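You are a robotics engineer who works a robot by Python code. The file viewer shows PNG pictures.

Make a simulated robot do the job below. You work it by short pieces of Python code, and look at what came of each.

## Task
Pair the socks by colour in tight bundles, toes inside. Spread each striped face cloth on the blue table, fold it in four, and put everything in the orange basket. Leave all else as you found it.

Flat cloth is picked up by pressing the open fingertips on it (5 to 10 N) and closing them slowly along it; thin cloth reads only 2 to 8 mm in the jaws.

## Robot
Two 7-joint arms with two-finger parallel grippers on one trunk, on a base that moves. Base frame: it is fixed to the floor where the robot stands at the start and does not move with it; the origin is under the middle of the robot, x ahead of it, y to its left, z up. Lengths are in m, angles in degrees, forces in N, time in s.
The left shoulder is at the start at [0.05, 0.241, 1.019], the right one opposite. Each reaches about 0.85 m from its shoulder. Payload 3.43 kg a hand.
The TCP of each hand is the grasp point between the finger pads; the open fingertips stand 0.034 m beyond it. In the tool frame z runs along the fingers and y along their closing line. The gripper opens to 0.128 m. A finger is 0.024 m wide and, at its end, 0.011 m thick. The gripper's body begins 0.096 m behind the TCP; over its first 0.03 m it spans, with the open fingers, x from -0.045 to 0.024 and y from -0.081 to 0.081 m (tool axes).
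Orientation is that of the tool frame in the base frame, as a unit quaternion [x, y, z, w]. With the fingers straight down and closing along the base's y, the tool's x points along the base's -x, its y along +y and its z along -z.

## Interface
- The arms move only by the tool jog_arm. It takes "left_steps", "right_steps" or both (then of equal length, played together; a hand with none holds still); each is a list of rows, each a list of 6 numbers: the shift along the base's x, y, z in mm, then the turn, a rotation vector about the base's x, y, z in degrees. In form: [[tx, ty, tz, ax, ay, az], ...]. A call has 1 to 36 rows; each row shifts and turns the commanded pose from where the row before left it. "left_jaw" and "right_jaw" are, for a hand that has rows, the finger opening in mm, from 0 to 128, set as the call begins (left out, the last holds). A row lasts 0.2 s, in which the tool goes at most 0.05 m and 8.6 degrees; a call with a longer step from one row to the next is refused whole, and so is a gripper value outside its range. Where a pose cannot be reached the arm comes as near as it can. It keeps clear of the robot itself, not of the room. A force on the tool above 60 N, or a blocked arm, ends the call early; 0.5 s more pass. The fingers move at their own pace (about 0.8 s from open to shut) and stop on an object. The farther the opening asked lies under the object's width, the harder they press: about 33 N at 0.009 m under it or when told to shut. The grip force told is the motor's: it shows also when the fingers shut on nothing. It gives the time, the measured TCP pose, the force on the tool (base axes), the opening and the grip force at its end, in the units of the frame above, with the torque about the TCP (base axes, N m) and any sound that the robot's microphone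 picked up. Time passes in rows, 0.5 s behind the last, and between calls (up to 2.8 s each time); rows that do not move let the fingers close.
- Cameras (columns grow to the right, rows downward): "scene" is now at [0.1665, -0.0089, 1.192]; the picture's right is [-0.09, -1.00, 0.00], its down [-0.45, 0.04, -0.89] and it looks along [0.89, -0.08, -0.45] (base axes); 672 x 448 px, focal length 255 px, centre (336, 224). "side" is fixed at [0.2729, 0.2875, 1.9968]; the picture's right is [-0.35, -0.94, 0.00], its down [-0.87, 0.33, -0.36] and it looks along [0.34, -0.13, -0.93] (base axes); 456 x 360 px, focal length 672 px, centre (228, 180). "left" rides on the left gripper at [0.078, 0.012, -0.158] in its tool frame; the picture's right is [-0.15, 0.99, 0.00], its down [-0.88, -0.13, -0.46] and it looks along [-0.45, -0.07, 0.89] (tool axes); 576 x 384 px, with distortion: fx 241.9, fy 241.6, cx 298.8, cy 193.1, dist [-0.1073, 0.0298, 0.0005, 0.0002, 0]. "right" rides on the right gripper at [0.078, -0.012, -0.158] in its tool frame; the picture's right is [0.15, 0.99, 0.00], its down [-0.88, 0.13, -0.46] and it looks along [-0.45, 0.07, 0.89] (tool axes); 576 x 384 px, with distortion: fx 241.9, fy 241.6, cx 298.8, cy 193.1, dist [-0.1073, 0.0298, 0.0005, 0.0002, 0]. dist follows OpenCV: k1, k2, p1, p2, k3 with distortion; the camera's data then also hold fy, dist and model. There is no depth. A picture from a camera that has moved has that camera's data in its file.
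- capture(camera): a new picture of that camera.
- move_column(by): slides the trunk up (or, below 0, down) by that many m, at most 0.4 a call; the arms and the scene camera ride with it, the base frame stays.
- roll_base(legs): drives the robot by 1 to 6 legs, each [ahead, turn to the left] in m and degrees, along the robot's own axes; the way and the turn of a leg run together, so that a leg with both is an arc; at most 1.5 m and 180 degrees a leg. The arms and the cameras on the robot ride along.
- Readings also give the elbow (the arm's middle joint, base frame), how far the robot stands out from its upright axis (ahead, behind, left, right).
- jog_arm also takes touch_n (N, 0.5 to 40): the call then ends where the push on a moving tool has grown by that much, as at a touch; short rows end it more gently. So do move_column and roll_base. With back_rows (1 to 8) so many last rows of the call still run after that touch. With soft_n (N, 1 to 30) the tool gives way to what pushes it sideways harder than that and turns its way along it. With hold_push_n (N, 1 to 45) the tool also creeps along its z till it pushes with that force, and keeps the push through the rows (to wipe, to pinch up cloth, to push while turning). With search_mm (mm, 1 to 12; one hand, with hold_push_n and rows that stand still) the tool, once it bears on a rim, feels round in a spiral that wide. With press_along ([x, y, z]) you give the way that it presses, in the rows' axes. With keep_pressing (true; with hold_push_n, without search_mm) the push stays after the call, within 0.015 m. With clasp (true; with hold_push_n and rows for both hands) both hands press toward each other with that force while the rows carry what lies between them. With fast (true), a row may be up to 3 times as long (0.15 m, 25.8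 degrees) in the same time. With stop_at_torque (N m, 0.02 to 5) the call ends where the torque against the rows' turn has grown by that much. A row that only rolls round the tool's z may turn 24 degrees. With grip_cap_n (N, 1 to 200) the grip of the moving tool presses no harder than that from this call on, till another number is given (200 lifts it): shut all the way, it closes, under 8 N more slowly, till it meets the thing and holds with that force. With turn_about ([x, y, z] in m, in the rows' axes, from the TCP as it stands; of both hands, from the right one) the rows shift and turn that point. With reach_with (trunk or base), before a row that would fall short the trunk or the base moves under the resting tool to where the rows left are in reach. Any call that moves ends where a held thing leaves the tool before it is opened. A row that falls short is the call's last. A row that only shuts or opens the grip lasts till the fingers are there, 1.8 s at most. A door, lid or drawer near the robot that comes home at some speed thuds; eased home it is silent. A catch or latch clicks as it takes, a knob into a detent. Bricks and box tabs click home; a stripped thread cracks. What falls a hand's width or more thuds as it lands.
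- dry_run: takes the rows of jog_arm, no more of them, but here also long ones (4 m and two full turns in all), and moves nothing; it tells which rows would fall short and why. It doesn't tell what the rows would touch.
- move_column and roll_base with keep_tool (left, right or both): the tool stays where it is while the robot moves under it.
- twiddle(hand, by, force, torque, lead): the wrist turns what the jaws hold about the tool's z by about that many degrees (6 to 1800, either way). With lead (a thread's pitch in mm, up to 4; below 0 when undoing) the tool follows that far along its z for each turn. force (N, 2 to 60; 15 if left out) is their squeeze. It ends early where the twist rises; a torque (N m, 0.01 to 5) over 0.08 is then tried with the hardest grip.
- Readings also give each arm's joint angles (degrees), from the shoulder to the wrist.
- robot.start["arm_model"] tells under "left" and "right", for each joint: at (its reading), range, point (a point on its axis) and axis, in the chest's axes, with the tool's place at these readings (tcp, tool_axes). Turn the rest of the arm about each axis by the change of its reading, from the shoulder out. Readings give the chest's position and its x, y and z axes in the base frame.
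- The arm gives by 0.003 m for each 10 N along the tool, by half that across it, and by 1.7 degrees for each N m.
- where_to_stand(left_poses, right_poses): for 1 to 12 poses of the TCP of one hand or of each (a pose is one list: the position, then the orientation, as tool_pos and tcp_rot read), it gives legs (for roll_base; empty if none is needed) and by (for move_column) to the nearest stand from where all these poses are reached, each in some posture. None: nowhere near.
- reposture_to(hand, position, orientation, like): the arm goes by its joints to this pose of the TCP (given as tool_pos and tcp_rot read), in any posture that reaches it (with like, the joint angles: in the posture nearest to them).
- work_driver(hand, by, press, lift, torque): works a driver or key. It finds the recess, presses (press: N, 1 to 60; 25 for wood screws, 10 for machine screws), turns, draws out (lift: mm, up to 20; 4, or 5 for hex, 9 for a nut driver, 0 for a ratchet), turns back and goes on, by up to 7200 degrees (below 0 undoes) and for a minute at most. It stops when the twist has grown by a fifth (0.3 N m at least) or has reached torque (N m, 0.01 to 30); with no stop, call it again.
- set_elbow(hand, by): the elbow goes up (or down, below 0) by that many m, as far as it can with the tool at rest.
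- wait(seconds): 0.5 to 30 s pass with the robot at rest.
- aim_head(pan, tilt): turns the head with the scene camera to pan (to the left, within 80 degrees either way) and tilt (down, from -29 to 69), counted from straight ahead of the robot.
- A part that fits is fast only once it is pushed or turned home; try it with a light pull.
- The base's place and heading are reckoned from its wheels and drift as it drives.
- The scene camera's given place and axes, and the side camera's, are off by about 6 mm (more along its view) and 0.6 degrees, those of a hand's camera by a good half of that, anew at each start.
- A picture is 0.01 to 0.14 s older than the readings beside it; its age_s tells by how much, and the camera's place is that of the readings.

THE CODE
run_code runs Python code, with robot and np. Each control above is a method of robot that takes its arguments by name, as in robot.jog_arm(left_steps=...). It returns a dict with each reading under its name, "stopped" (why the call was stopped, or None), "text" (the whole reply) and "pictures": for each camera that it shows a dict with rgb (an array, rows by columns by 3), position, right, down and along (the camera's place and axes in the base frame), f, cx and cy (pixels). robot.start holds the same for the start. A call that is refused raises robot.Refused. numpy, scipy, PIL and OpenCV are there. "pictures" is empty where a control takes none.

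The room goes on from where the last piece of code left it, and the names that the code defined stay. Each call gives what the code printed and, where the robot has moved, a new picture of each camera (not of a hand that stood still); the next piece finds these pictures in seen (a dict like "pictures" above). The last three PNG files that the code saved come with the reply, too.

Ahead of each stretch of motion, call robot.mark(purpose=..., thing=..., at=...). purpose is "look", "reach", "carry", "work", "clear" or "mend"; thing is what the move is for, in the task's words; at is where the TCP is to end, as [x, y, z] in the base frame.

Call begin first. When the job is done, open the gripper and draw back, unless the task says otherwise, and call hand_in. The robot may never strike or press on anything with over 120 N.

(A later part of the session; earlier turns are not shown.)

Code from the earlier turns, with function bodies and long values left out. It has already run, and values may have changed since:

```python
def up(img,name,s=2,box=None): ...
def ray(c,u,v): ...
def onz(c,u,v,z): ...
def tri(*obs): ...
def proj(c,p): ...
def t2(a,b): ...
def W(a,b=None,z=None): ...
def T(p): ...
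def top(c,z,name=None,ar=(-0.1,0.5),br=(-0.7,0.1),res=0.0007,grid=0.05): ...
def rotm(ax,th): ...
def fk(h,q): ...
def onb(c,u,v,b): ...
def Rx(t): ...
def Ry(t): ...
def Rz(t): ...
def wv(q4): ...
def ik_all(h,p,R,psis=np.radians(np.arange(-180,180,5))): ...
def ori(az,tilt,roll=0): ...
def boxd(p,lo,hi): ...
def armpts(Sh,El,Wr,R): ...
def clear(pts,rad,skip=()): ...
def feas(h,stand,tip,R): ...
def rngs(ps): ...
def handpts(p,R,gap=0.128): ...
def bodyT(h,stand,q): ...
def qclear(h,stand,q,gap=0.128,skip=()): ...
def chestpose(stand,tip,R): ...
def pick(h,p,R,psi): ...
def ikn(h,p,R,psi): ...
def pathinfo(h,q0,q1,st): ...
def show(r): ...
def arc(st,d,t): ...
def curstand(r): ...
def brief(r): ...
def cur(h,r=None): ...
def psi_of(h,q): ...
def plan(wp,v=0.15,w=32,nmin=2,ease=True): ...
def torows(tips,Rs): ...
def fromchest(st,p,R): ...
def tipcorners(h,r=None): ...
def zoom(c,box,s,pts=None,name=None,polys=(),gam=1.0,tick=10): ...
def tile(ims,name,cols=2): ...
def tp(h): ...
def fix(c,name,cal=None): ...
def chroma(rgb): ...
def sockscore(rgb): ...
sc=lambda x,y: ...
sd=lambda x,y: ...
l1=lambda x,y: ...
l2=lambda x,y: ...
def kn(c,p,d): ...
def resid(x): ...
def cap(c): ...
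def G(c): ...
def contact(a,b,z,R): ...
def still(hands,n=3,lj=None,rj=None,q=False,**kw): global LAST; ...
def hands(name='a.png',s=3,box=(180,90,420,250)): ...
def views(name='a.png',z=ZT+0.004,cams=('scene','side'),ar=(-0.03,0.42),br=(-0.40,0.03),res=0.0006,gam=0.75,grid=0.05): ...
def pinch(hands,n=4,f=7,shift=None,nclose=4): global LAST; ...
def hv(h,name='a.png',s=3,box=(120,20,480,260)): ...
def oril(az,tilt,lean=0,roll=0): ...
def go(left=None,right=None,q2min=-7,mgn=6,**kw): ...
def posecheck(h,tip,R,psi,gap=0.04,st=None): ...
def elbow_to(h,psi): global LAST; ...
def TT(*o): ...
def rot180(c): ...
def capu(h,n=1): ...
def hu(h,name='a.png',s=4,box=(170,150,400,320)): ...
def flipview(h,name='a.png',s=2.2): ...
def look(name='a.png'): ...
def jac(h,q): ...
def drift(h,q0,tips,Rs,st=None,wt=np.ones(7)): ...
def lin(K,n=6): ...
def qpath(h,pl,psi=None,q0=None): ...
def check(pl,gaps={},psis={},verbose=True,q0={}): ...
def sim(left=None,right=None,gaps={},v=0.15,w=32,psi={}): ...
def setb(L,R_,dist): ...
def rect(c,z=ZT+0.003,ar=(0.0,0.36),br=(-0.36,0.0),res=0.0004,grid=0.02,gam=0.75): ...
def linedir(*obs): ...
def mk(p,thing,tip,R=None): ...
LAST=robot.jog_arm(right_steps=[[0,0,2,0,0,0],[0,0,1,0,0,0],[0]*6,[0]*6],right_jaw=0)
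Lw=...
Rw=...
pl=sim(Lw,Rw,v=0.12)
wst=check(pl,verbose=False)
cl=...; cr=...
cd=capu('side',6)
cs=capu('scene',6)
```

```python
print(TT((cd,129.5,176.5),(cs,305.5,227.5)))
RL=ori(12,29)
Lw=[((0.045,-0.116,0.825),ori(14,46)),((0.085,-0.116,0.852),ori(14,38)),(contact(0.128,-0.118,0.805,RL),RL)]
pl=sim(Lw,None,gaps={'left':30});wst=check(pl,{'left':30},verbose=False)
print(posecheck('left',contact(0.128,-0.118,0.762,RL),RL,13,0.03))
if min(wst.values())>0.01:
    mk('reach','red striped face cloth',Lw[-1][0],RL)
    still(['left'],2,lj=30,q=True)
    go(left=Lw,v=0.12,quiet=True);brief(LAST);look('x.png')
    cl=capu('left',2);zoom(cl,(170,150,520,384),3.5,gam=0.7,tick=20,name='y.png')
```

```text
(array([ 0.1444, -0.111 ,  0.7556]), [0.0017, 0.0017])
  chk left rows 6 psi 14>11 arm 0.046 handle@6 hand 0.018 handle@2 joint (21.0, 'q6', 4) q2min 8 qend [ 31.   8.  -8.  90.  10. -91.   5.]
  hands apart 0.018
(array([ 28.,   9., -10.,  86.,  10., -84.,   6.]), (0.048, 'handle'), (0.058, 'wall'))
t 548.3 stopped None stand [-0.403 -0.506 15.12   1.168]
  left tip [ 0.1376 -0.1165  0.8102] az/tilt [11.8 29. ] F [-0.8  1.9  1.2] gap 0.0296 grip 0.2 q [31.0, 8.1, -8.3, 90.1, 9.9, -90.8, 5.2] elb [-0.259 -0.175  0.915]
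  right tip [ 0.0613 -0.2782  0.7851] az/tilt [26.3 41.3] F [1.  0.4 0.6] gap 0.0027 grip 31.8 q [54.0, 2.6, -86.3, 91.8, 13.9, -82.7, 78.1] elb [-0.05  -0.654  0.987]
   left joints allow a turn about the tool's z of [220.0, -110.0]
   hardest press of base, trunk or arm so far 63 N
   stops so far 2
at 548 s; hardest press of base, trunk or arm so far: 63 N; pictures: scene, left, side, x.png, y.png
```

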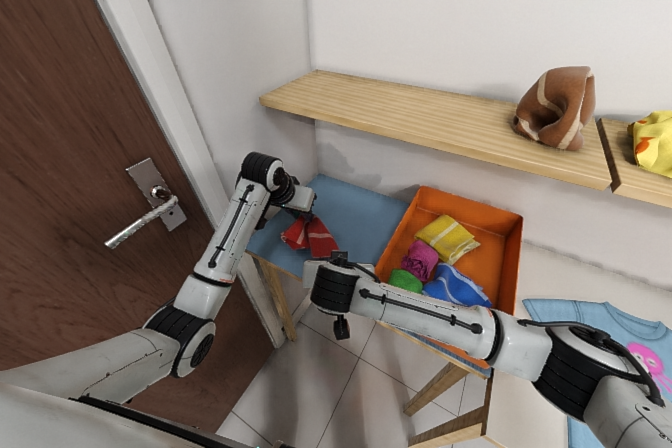

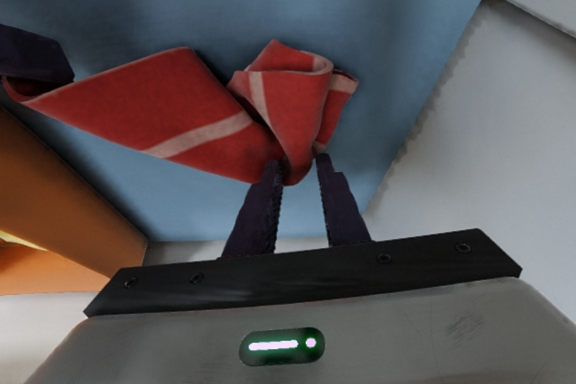

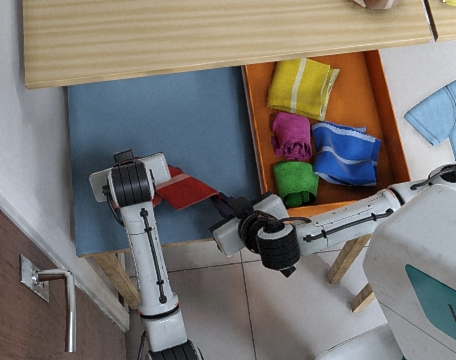

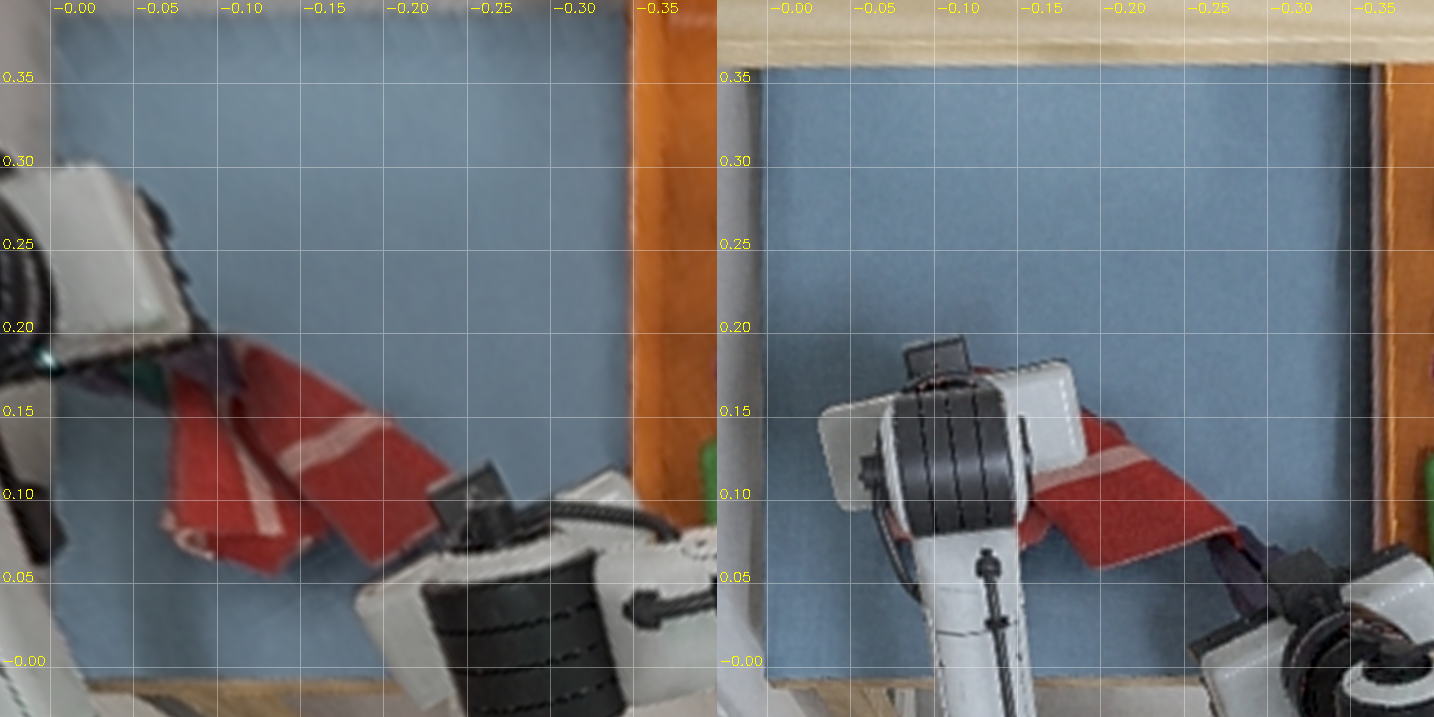

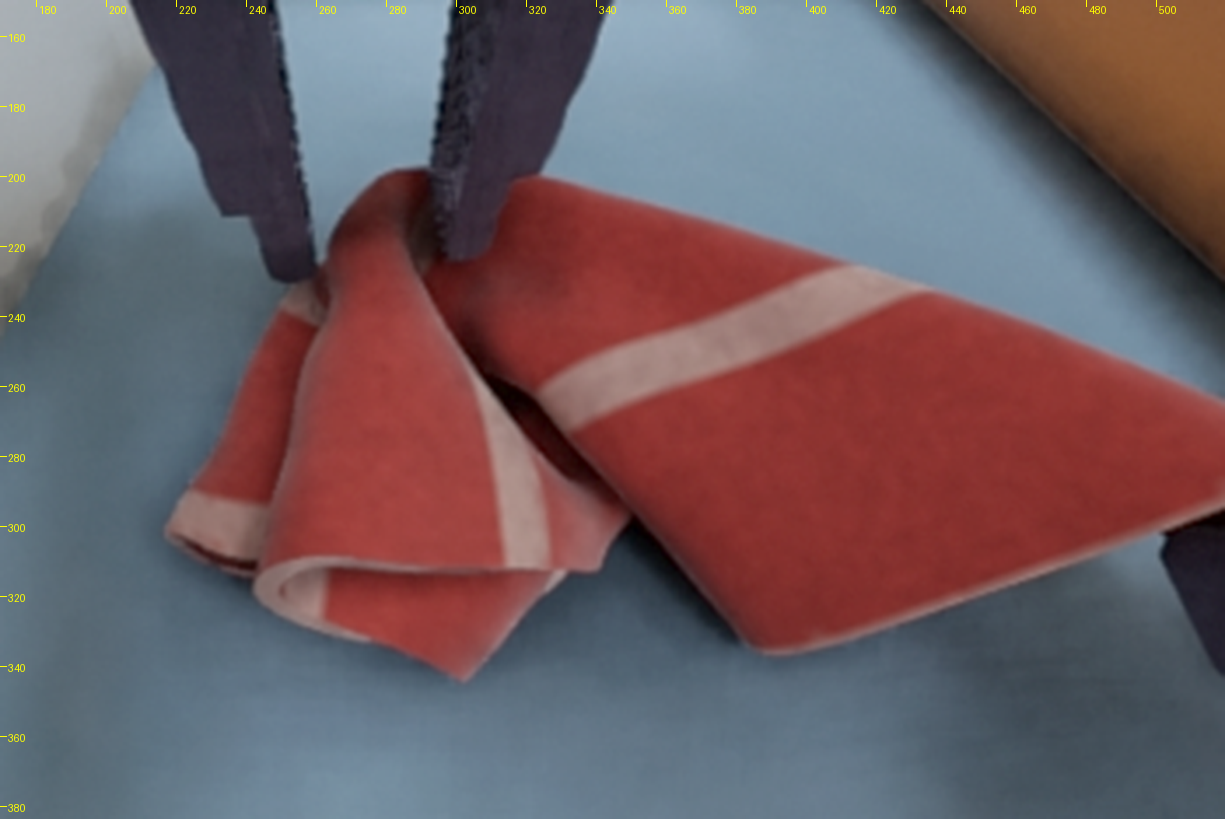

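```python
mk('mend','red striped face cloth',(0.045,-0.115,0.79),ori(14,46))
still(['left'],4,lj=0)
if LAST['left_finger_gap']>0.002:
    Lw=[((0.118,-0.116,0.828),ori(13,33)),((0.08,-0.116,0.822),ori(14,40)),((0.045,-0.115,0.79),ori(14,46))]
    go(left=Lw,v=0.1);look('x.png')
    cl=capu('left',2);zoom(cl,(170,150,520,384),3.5,gam=0.7,tick=20,name='y.png')
```

```text
t 550.3 stopped None stand [-0.403 -0.505 15.12   1.168]
  left tip [ 0.1371 -0.1161  0.8103] az/tilt [11.7 29. ] F [0.5 0.2 2.6] gap 0.0044 grip 32.1 q [31.0, 8.2, -8.2, 90.2, 10.0, -90.8, 5.2] elb [-0.26  -0.174  0.915]
  right tip [ 0.0612 -0.2783  0.7851] az/tilt [26.3 41.3] F [1.  0.4 0.6] gap 0.0027 grip 32.2 q [54.0, 2.6, -86.3, 91.9, 13.9, -82.7, 78.1] elb [-0.05  -0.654  0.987]
   left joints allow a turn about the tool's z of [220.0, -110.0]
   hardest press of base, trunk or arm so far 63 N
   stops so far 2
  chk left rows 7 psi 12>14 arm 0.045 handle@0 hand 0.038 handle@5 joint (23.5, 'q6', 1) q2min 8 qend [ -1.  12.  -3. 118.   7. -70.   8.]
  hands apart 0.018
t 552.1 stopped None stand [-0.403 -0.506 15.12   1.168]
  left tip [ 0.0444 -0.1151  0.7906] az/tilt [14.  46.1] F [0.  2.5 3.4] gap 0.0044 grip 31.8 q [-1.1, 12.1, -3.1, 118.3, 7.2, -70.3, 8.0] elb [-0.421 -0.195  0.865]
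  right tip [ 0.0612 -0.2784  0.7851] az/tilt [26.3 41.3] F [0.8 0.2 0.7] gap 0.0027 grip 31.8 q [54.0, 2.7, -86.3, 91.9, 13.9, -82.7, 78.1] elb [-0.05  -0.654  0.987]
   left joints allow a turn about the tool's z of [290.0, -30.0]
   hardest press of base, trunk or arm so far 63 N
   stops so far 2
  psi [14, 62]
at 552 s; hardest press of base, trunk or arm so far: 63 N; pictures: scene, left, side, x.png, y.png
```

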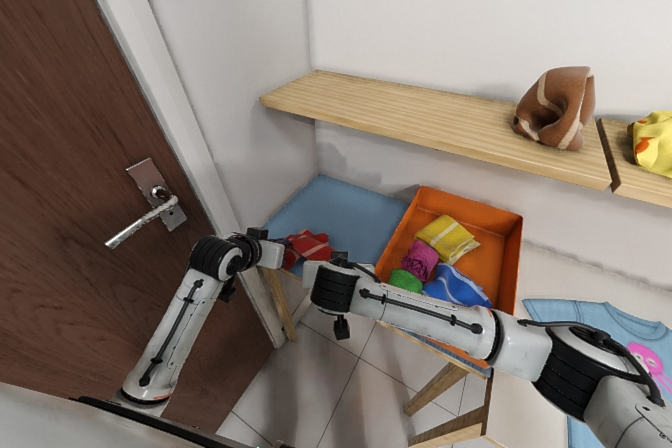

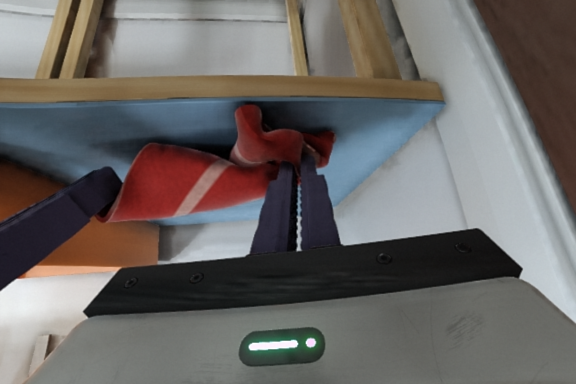

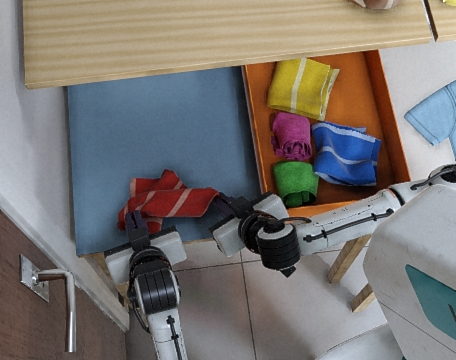

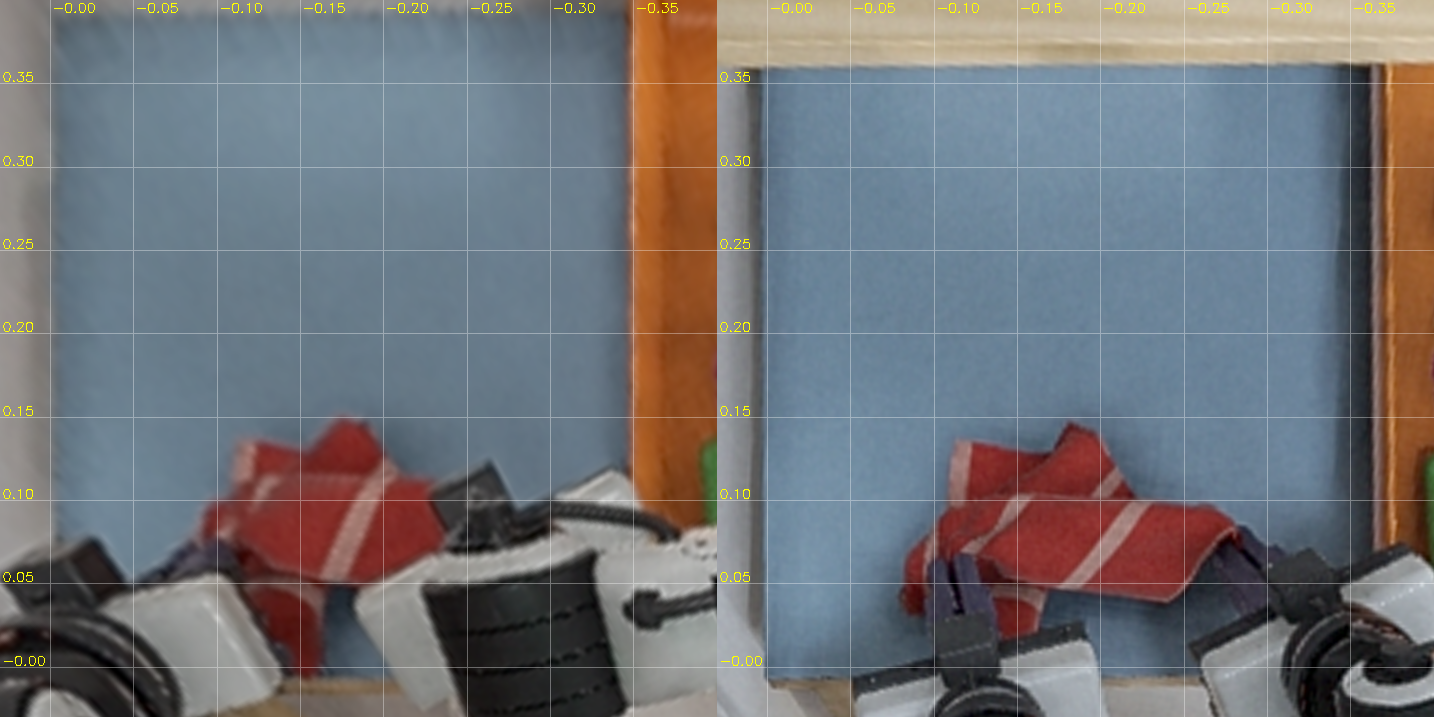

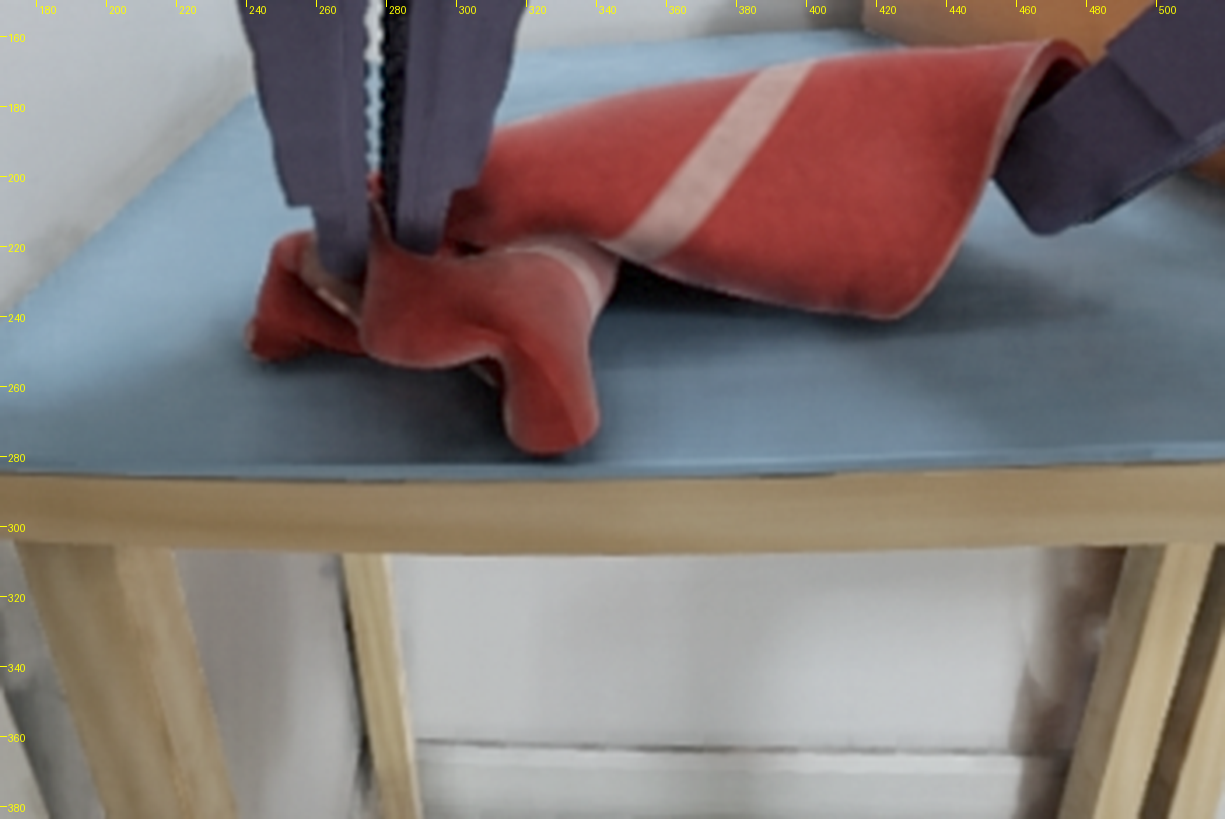

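```python
mk('clear','red striped face cloth',(0.04,-0.118,0.86),ori(16,44))
go(left=[((0.040,-0.115,0.781),ori(14,46))],v=0.05,quiet=True)
still(['left'],3,lj=48,q=True)
go(left=[((0.030,-0.118,0.81),ori(16,46)),((0.045,-0.119,0.86),ori(17,44))],v=0.1);look('x.png')
cl=capu('left',2);zoom(cl,(170,150,520,384),3.5,gam=0.7,tick=20,name='y.png')
```

```text
chk left rows 6 psi 15>12 arm 0.059 handle@0 hand 0.016 handle@4 joint (18.5, 'q4', 4) q2min 10 qend [  8.  10.  -4. 125.   5. -89.  11.]
  hands apart 0.016
t 556.6 stopped None stand [-0.403 -0.505 15.126  1.168]
  left tip [ 0.0446 -0.118   0.8575] az/tilt [17.  43.4] F [0.4 2.4 2.4] gap 0.0476 grip 0.0 q [8.4, 10.5, -3.9, 124.6, 5.0, -88.9, 10.6] elb [-0.37  -0.189  0.869]
  right tip [ 0.0611 -0.2782  0.7851] az/tilt [26.3 41.3] F [0.8 0.2 0.7] gap 0.0027 grip 31.5 q [54.0, 2.6, -86.3, 91.9, 13.9, -82.8, 78.1] elb [-0.05  -0.654  0.987]
   left joints allow a turn about the tool's z of [250.0, -30.0]
   hardest press of base, trunk or arm so far 63 N
   stops so far 2
  psi [12, 62]
at 557 s; hardest press of base, trunk or arm so far: 63 N; pictures: scene, left, side, x.png, y.png
```

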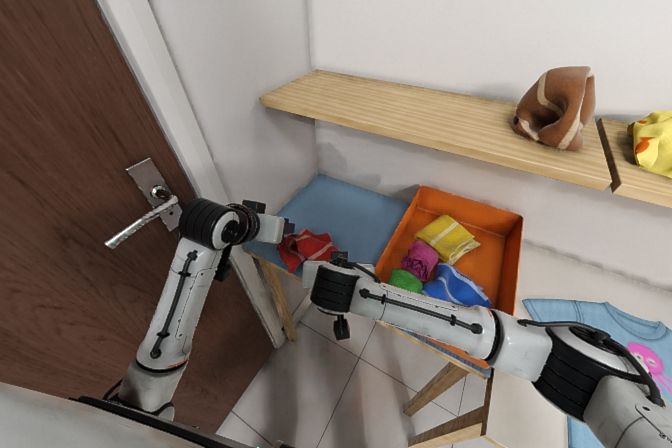

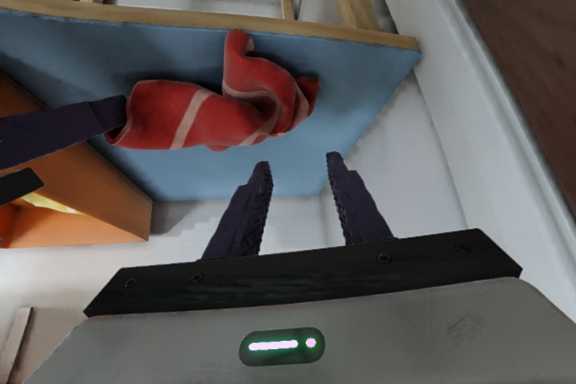

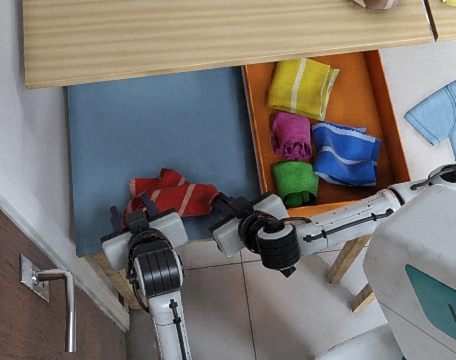

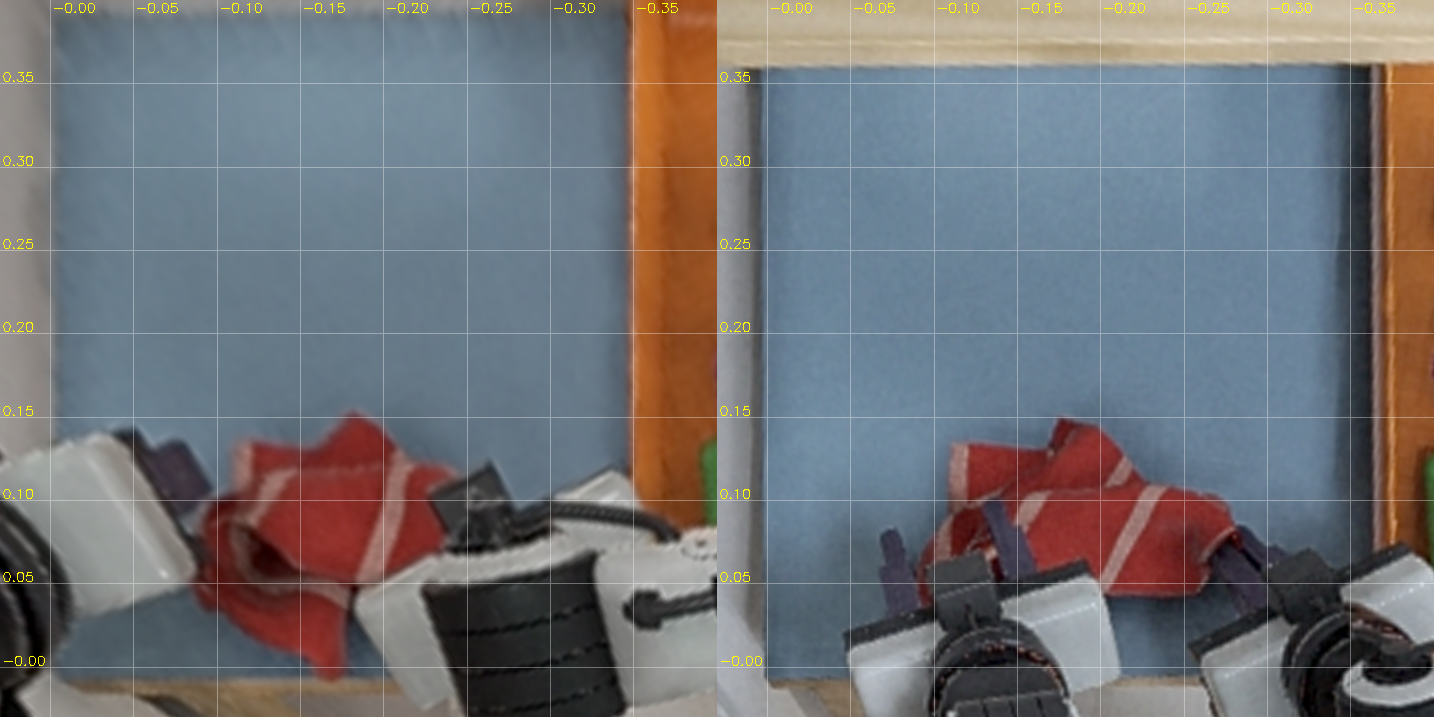

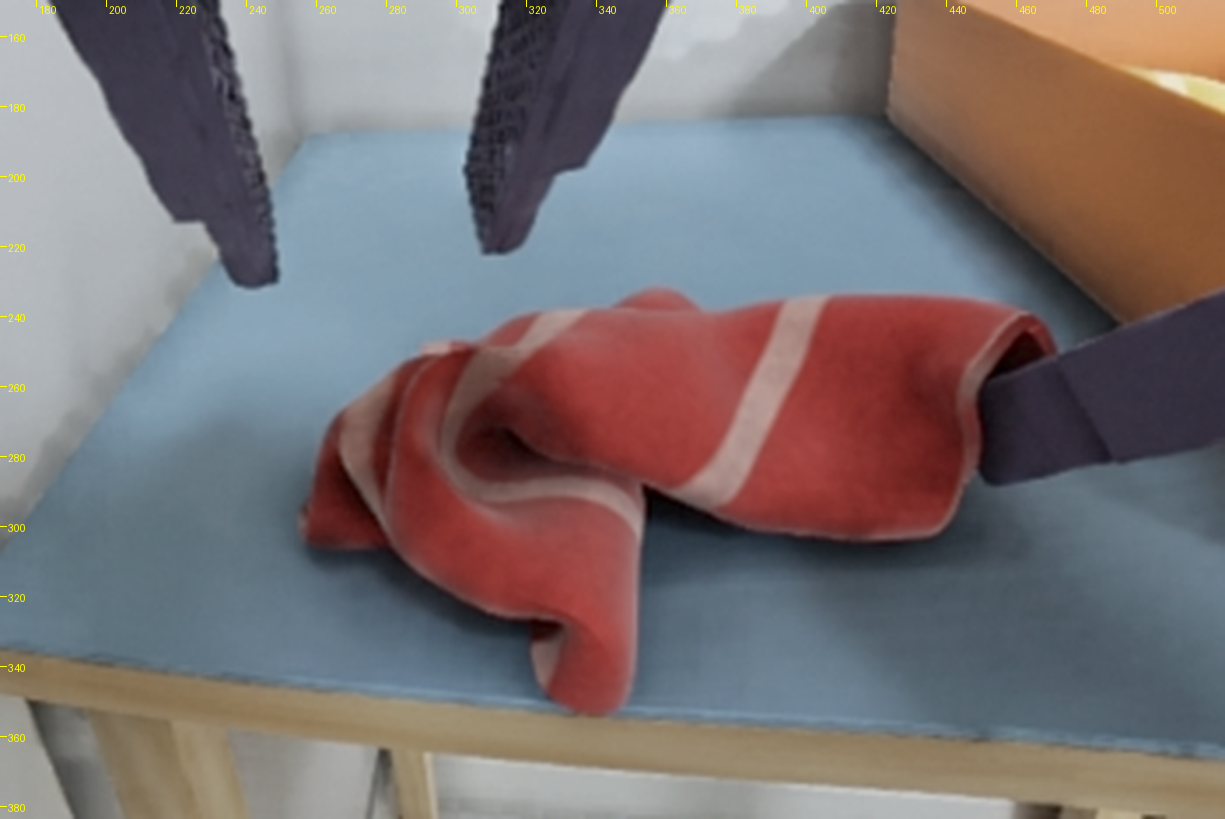

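```python
RL=ori(11,28)
tl=contact(0.1235,-0.1165,0.7635,RL)
Lw=[((0.10,-0.117,0.85),ori(14,35)),(tl+[0.002,0,0.04],RL),(tl,RL)]
mk('reach','red striped face cloth',tl,RL)
go(left=Lw,lj=28,v=0.1)
c0=capu('left',1)
pinch(['left'],n=3,f=7,shift={'left':-0.010*RL[:,1]},nclose=6)
cl=capu('left',2)
tile([zoom(c0,(190,160,420,340),4,gam=0.7,tick=20),zoom(cl,(190,160,420,340),4,gam=0.7,tick=20)],'y.png',2)
```

```text
chk left rows 9 psi 12>12 arm 0.043 handle@7 hand 0.020 handle@0 joint (19.4, 'q4', 0) q2min 8 qend [ 28.   8.  -8.  87.  10. -85.   4.]
  hands apart 0.024
t 558.8 stopped None stand [-0.403 -0.506 15.12   1.168]
  left tip [ 0.1327 -0.1154  0.7684] az/tilt [11.3 28. ] F [ 1.  -0.5  5.9] gap 0.0286 grip 0.2 q [28.0, 8.2, -8.3, 86.6, 9.8, -85.3, 4.0] elb [-0.272 -0.178  0.906]
  right tip [ 0.0611 -0.2784  0.7853] az/tilt [26.3 41.3] F [0.8 0.3 0.5] gap 0.0027 grip 31.9 q [54.0, 2.6, -86.3, 91.9, 13.9, -82.7, 78.1] elb [-0.05  -0.654  0.987]
   left joints allow a turn about the tool's z of [220.0, -110.0]
   hardest press of base, trunk or arm so far 63 N
   stops so far 2
  psi [12, 62]
pressed [('left', array([ 0.1326, -0.1151,  0.768 ]), 7.0)]
t 561.1 stopped None stand [-0.404 -0.506 15.12   1.168]
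  left tip [ 0.1346 -0.1245  0.7686] az/tilt [11.4 28.2] F [-2.7 -0.8  7.5] gap 0.0031 grip 32.2 q [27.9, 7.3, -9.0, 86.9, 9.0, -85.3, 4.8] elb [-0.271 -0.183  0.905]
  right tip [ 0.0609 -0.2786  0.7854] az/tilt [26.3 41.3] F [0.9 0.3 0.4] gap 0.0027 grip 31.9 q [54.0, 2.6, -86.3, 91.9, 13.9, -82.7, 78.1] elb [-0.05  -0.654  0.987]
   left joints allow a turn about the tool's z of [220.0, -110.0]
   hardest press of base, trunk or arm so far 63 N
   stops so far 2
at 561 s; hardest press of base, trunk or arm so far: 63 N; pictures: scene, left, side, y.png
```

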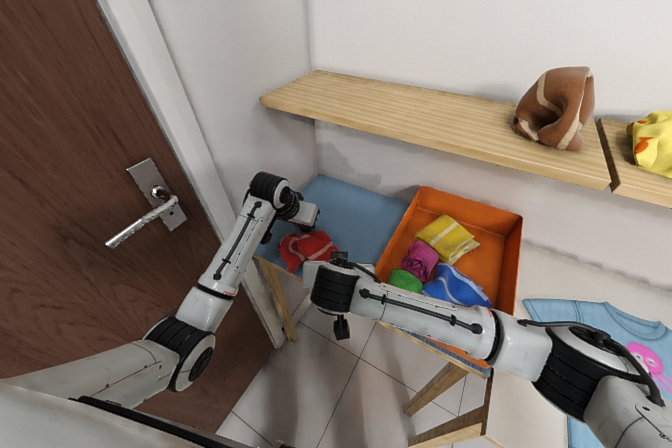

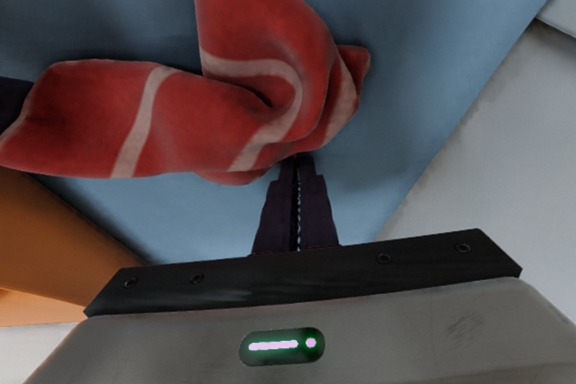

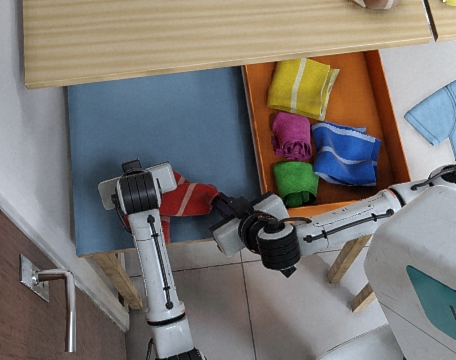

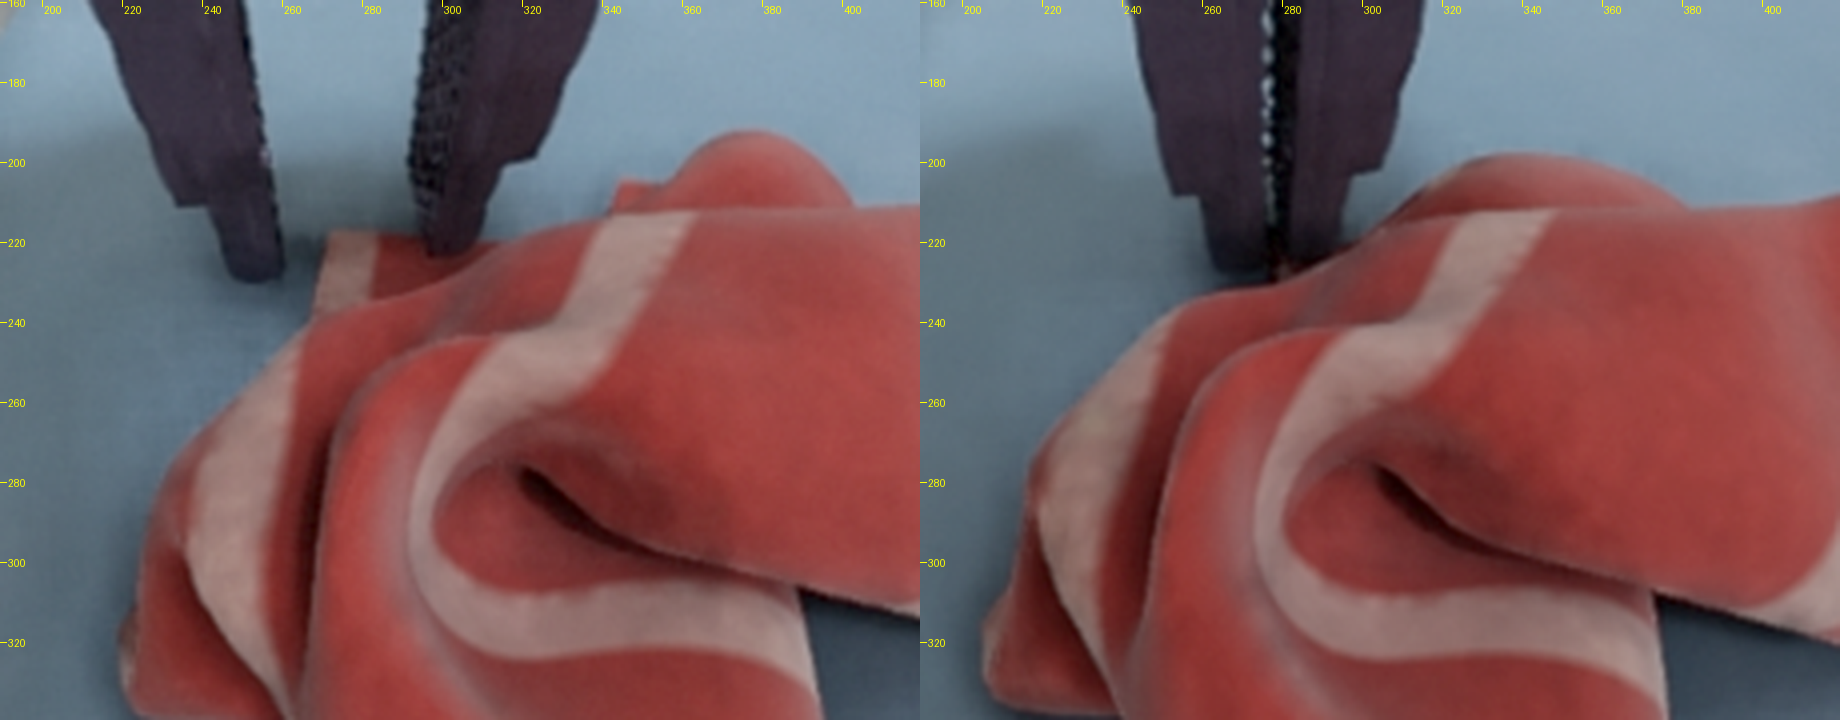

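```python
Lp=[(0.132,-0.12,0.825),(0.105,-0.116,0.925),(0.066,-0.112,1.028)]
Rp=[(0.085,-0.29,0.825),(0.09,-0.302,0.922),(0.066,-0.304,1.018)]
Lw=list(zip(Lp,[ori(12,37),ori(13,50),ori(11,62)]));Rw=list(zip(Rp,[ori(26,46),ori(27,57),ori(28,67)]))
pl=sim(Lw,Rw);wst=check(pl,verbose=False)
if min(wst.values())>0.012:
    mk('work','red striped face cloth',Lw[-1][0],Lw[-1][1])
    go(left=Lw,right=Rw,v=0.15,hold=2,quiet=True);brief(LAST)
    cl=capu('left',2);cr=capu('right',2);cs=capu('scene',2);cd=capu('side',2)
    tile([zoom(cl,(246,150,576,384),3,gam=0.7,tick=20),zoom(cr,(40,150,340,384),3,gam=0.7,tick=20),zoom(cs,(250,150,380,280),6,gam=0.7,tick=10),zoom(cd,(100,120,260,240),6,gam=0.8,tick=10)],'y.png',2)
```

```text
chk left rows 11 psi 11>12 arm 0.049 handle@11 hand 0.025 handle@8 joint (9.1, 'q4', 11) q2min 7 qend [ 21.  13.   2. 135.  15. -93.   6.]
  chk right rows 11 psi 62>69 arm 0.063 bF@0 hand 0.026 bF@0 joint (14.4, 'q6', 11) q2min 3 qend [  68.    8.  -82.  120.    4. -101.   78.]
  hands apart 0.049
t 563.7 stopped None stand [-0.403 -0.505 15.12   1.169]
  left tip [ 0.0658 -0.113   1.0249] az/tilt [10.9 61.6] F [-0.3  2.8  1.9] gap 0.0031 grip 33.1 q [20.2, 13.3, 1.6, 135.0, 14.7, -92.5, 6.4] elb [-0.318 -0.158  0.893]
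  right tip [ 0.0665 -0.3038  1.0182] az/tilt [28.1 66.8] F [ 0.3  1.9 -3.6] gap 0.0027 grip 31.7 q [67.3, 8.2, -81.7, 120.4, 4.0, -100.6, 78.0] elb [-0.009 -0.674  1.052]
   left joints allow a turn about the tool's z of [240.0, -70.0]
   right joints allow a turn about the tool's z of [140.0, -220.0]
   hardest press of base, trunk or arm so far 63 N
   stops so far 2
at 566 s; hardest press of base, trunk or arm so far: 63 N; pictures: scene, right, left, side, y.png
```

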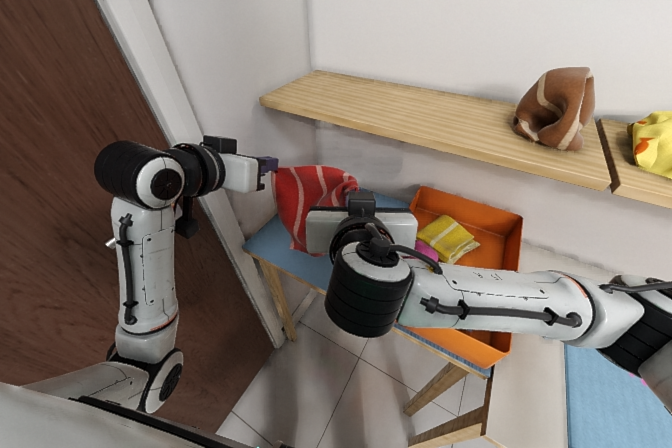

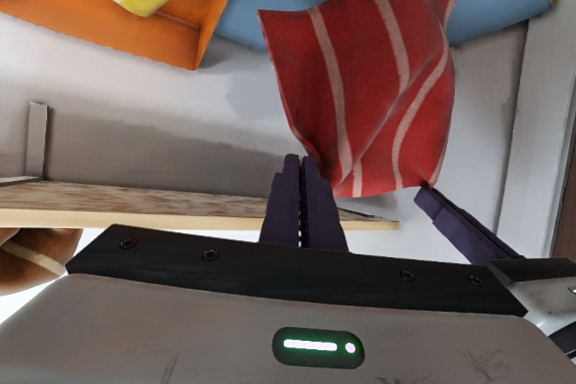

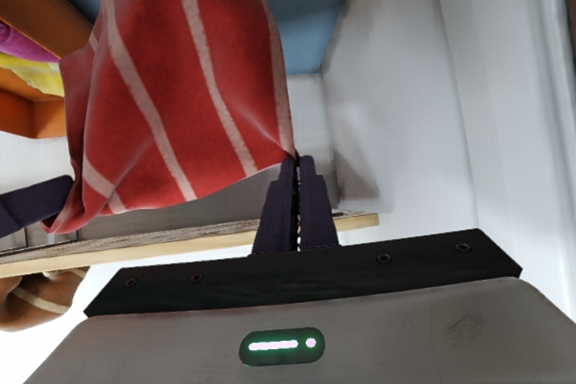

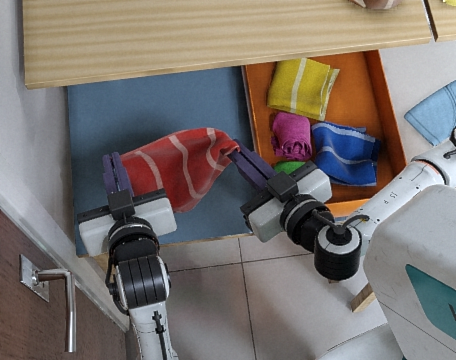

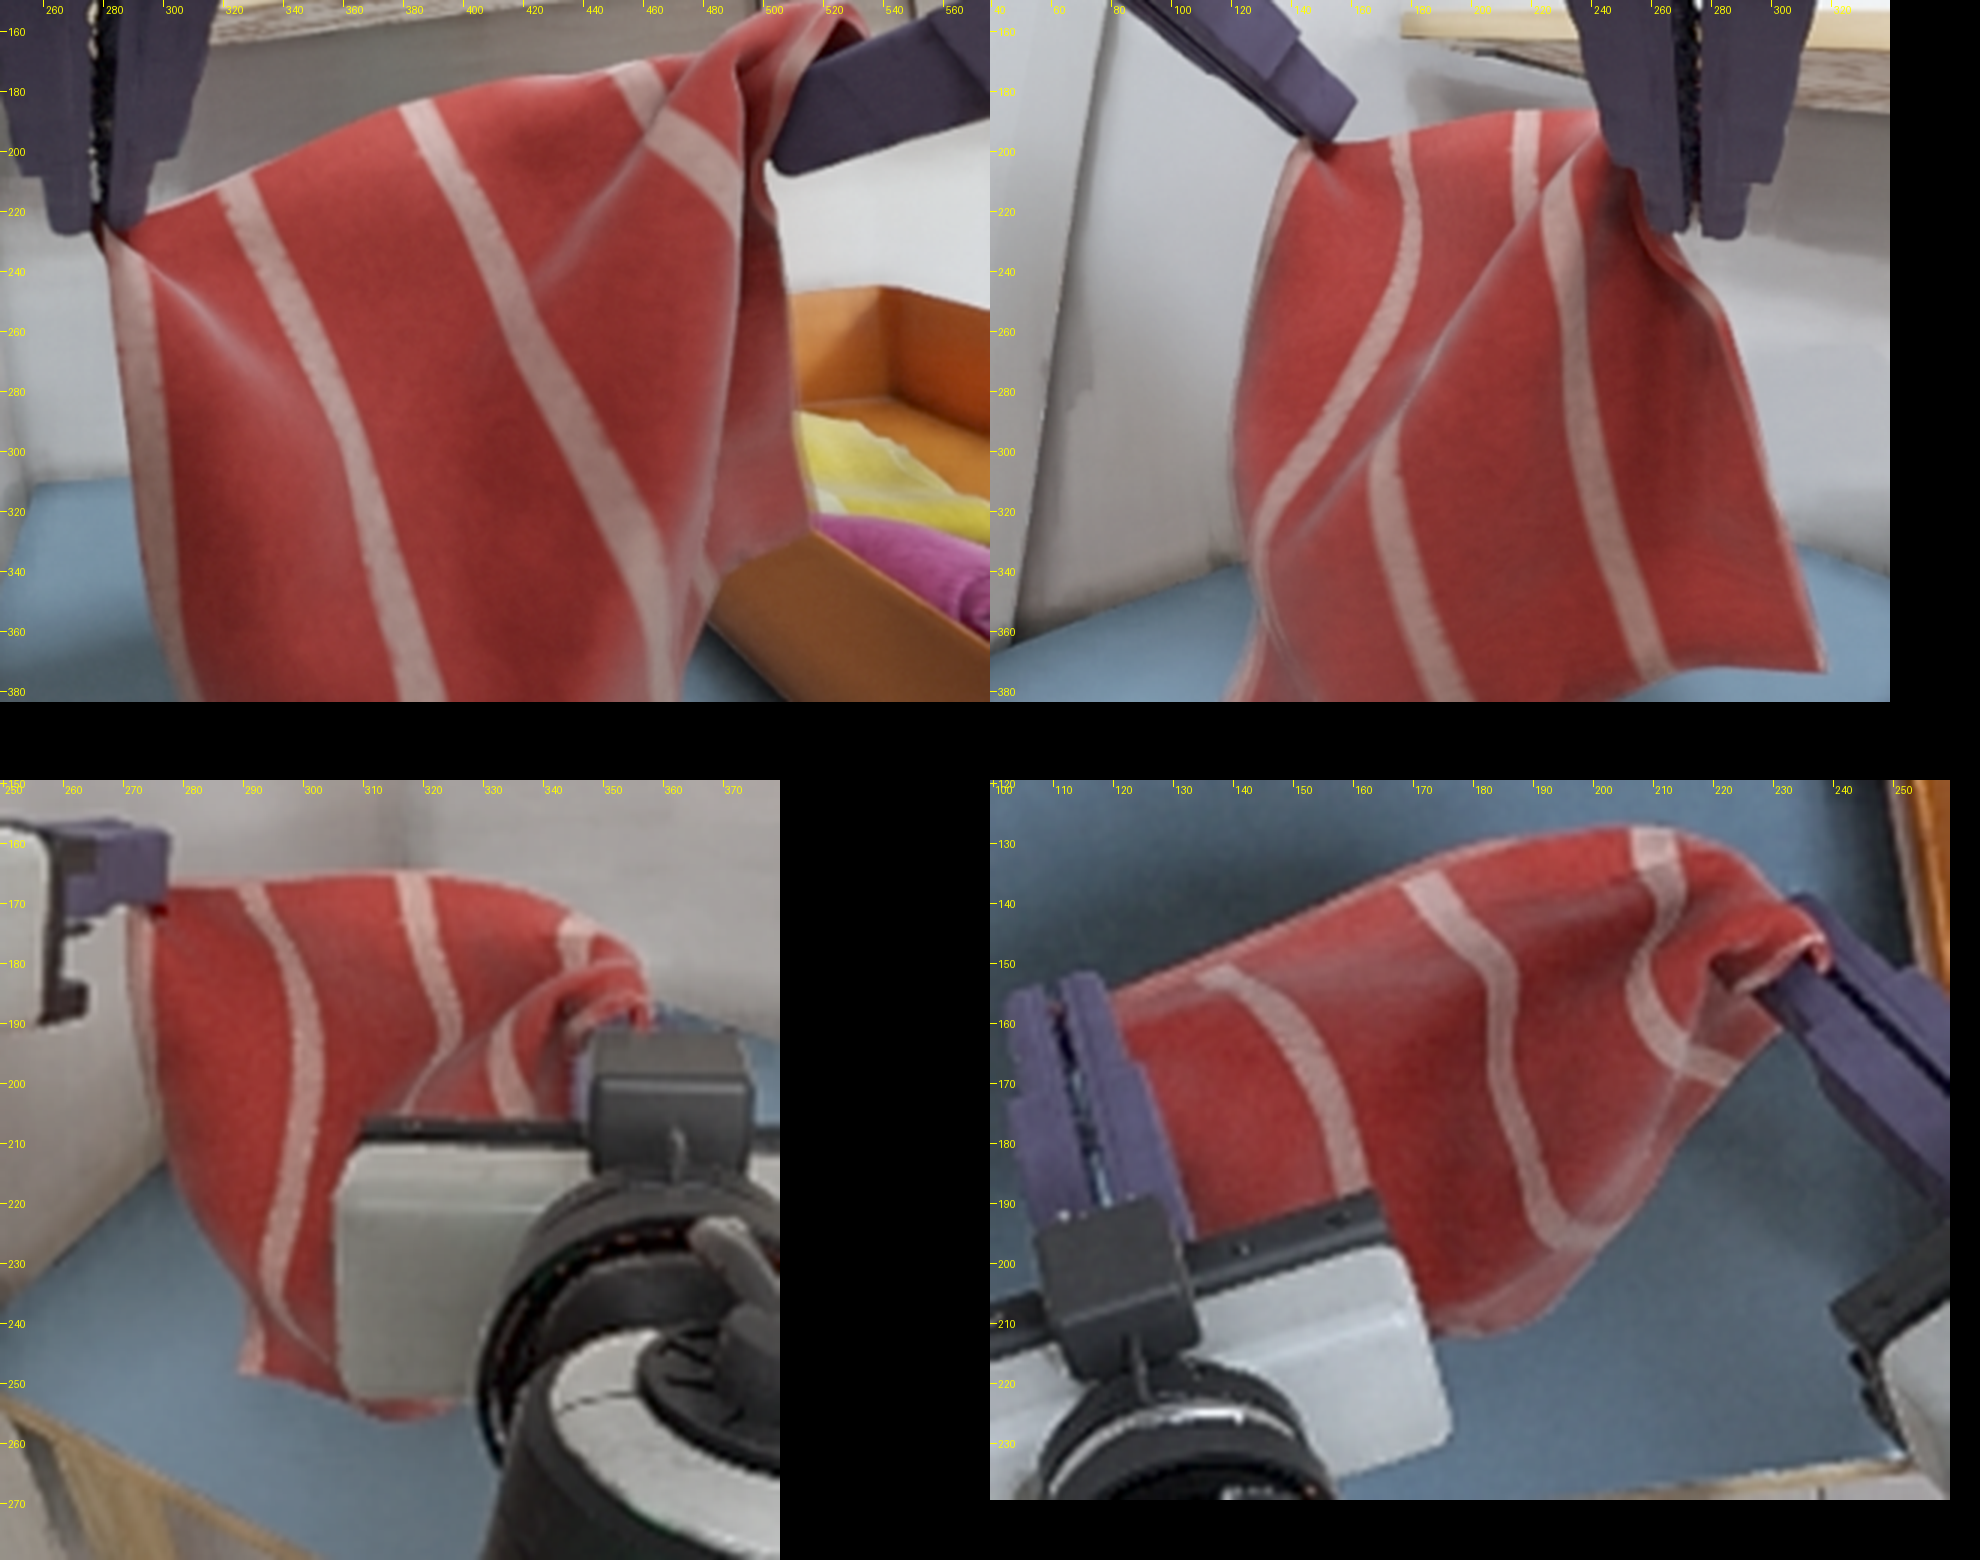

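```python
print('D',TT((cl,516,326),(cr,317,372)))
print('stripe3 bottom',TT((cl,484,343),(cr,262,375)))
print('top s3',TT((cl,457,170),(cd,210,127.5),(cs,345,173)),'top s2',TT((cl,384,184),(cd,171,136),(cs,318,165)))
for z in (0.765,0.78,0.80): print(z,T(onz(cs,290,248,z)).round(3),T(onz(cs,316,256,z)).round(3),T(onz(cd,182,212,z)).round(3))
```

```text
D (array([ 0.1149, -0.3417,  0.872 ]), [0.0002, 0.0002])
stripe3 bottom (array([ 0.0929, -0.2968,  0.8657]), [0.0054, 0.0054])
top s3 (array([ 0.0879, -0.2733,  1.0429]), [0.004, 0.0049, 0.004]) top s2 (array([ 0.0884, -0.2105,  1.0376]), [0.0006, 0.0005, 0.0004])
0.765 [ 0.056 -0.124  0.765] [ 0.068 -0.2    0.765] [ 0.052 -0.207  0.765]
0.78 [ 0.047 -0.133  0.78 ] [ 0.059 -0.207  0.78 ] [ 0.047 -0.207  0.78 ]
0.8 [ 0.036 -0.145  0.8  ] [ 0.047 -0.216  0.8  ] [ 0.041 -0.208  0.8  ]
at 566 s; hardest press of base, trunk or arm so far: 63 N; pictures: none, as the robot has not moved
```

```python
Lw=[((0.062,-0.112,1.018),ori(11,62))]
Rw=[((0.04,-0.313,0.985),ori(22,64,-55))]
pl=sim(Lw,Rw);wst=check(pl,verbose=False)
print(posecheck('right',(0.283,-0.295,0.785),ori(12,40,-55),57,0.024))
if min(wst.values())>0.012:
    go(left=Lw,right=Rw,v=0.1,w=40,hold=1,quiet=True);brief(LAST)
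    cl=capu('left',2);cr=capu('right',2);cs=capu('scene',2);cd=capu('side',2)
    tile([zoom(cl,(246,150,576,384),3,gam=0.7,tick=20),zoom(cr,(40,100,440,384),2.4,gam=0.7,tick=20),zoom(cs,(250,150,380,280),6,gam=0.7,tick=10),zoom(cd,(100,120,260,240),6,gam=0.8,tick=10)],'y.png',2)
```

```text
chk left rows 10 psi 12>12 arm 0.049 handle@0 hand 0.028 handle@10 joint (8.3, 'q4', 9) q2min 13 qend [ 18.  13.   2. 136.  15. -91.   6.]
  chk right rows 10 psi 68>86 arm 0.095 shelf@7 hand 0.109 shelf@0 joint (7.8, 'q6', 10) q2min 2 qend [  81.    2.  -97.  119.   16. -107.   46.]
  hands apart 0.063
(array([ 63., -11., -69.,  36.,  20., -59.,   4.]), (0.049, 'shelf'), (0.037, 'bL'))
t 568.7 stopped None stand [-0.403 -0.506 15.12   1.168]
  left tip [ 0.0623 -0.1122  1.0182] az/tilt [11.2 62. ] F [-0.5  2.3  2. ] gap 0.0031 grip 33.2 q [18.2, 13.5, 2.1, 135.7, 14.7, -90.8, 6.0] elb [-0.327 -0.16   0.888]
  right tip [ 0.0403 -0.3121  0.9847] az/tilt [22.1 64.2] F [ 0.4  0.9 -0.5] gap 0.0027 grip 31.6 q [81.0, 2.4, -97.0, 118.7, 16.4, -107.1, 46.0] elb [ 0.002 -0.639  1.117]
   left joints allow a turn about the tool's z of [240.0, -70.0]
   right joints allow a turn about the tool's z of [180.0, -150.0]
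   hardest press of base, trunk or arm so far 63 N
   stops so far 2
at 569 s; hardest press of base, trunk or arm so far: 63 N; pictures: scene, right, left, side, y.png
```

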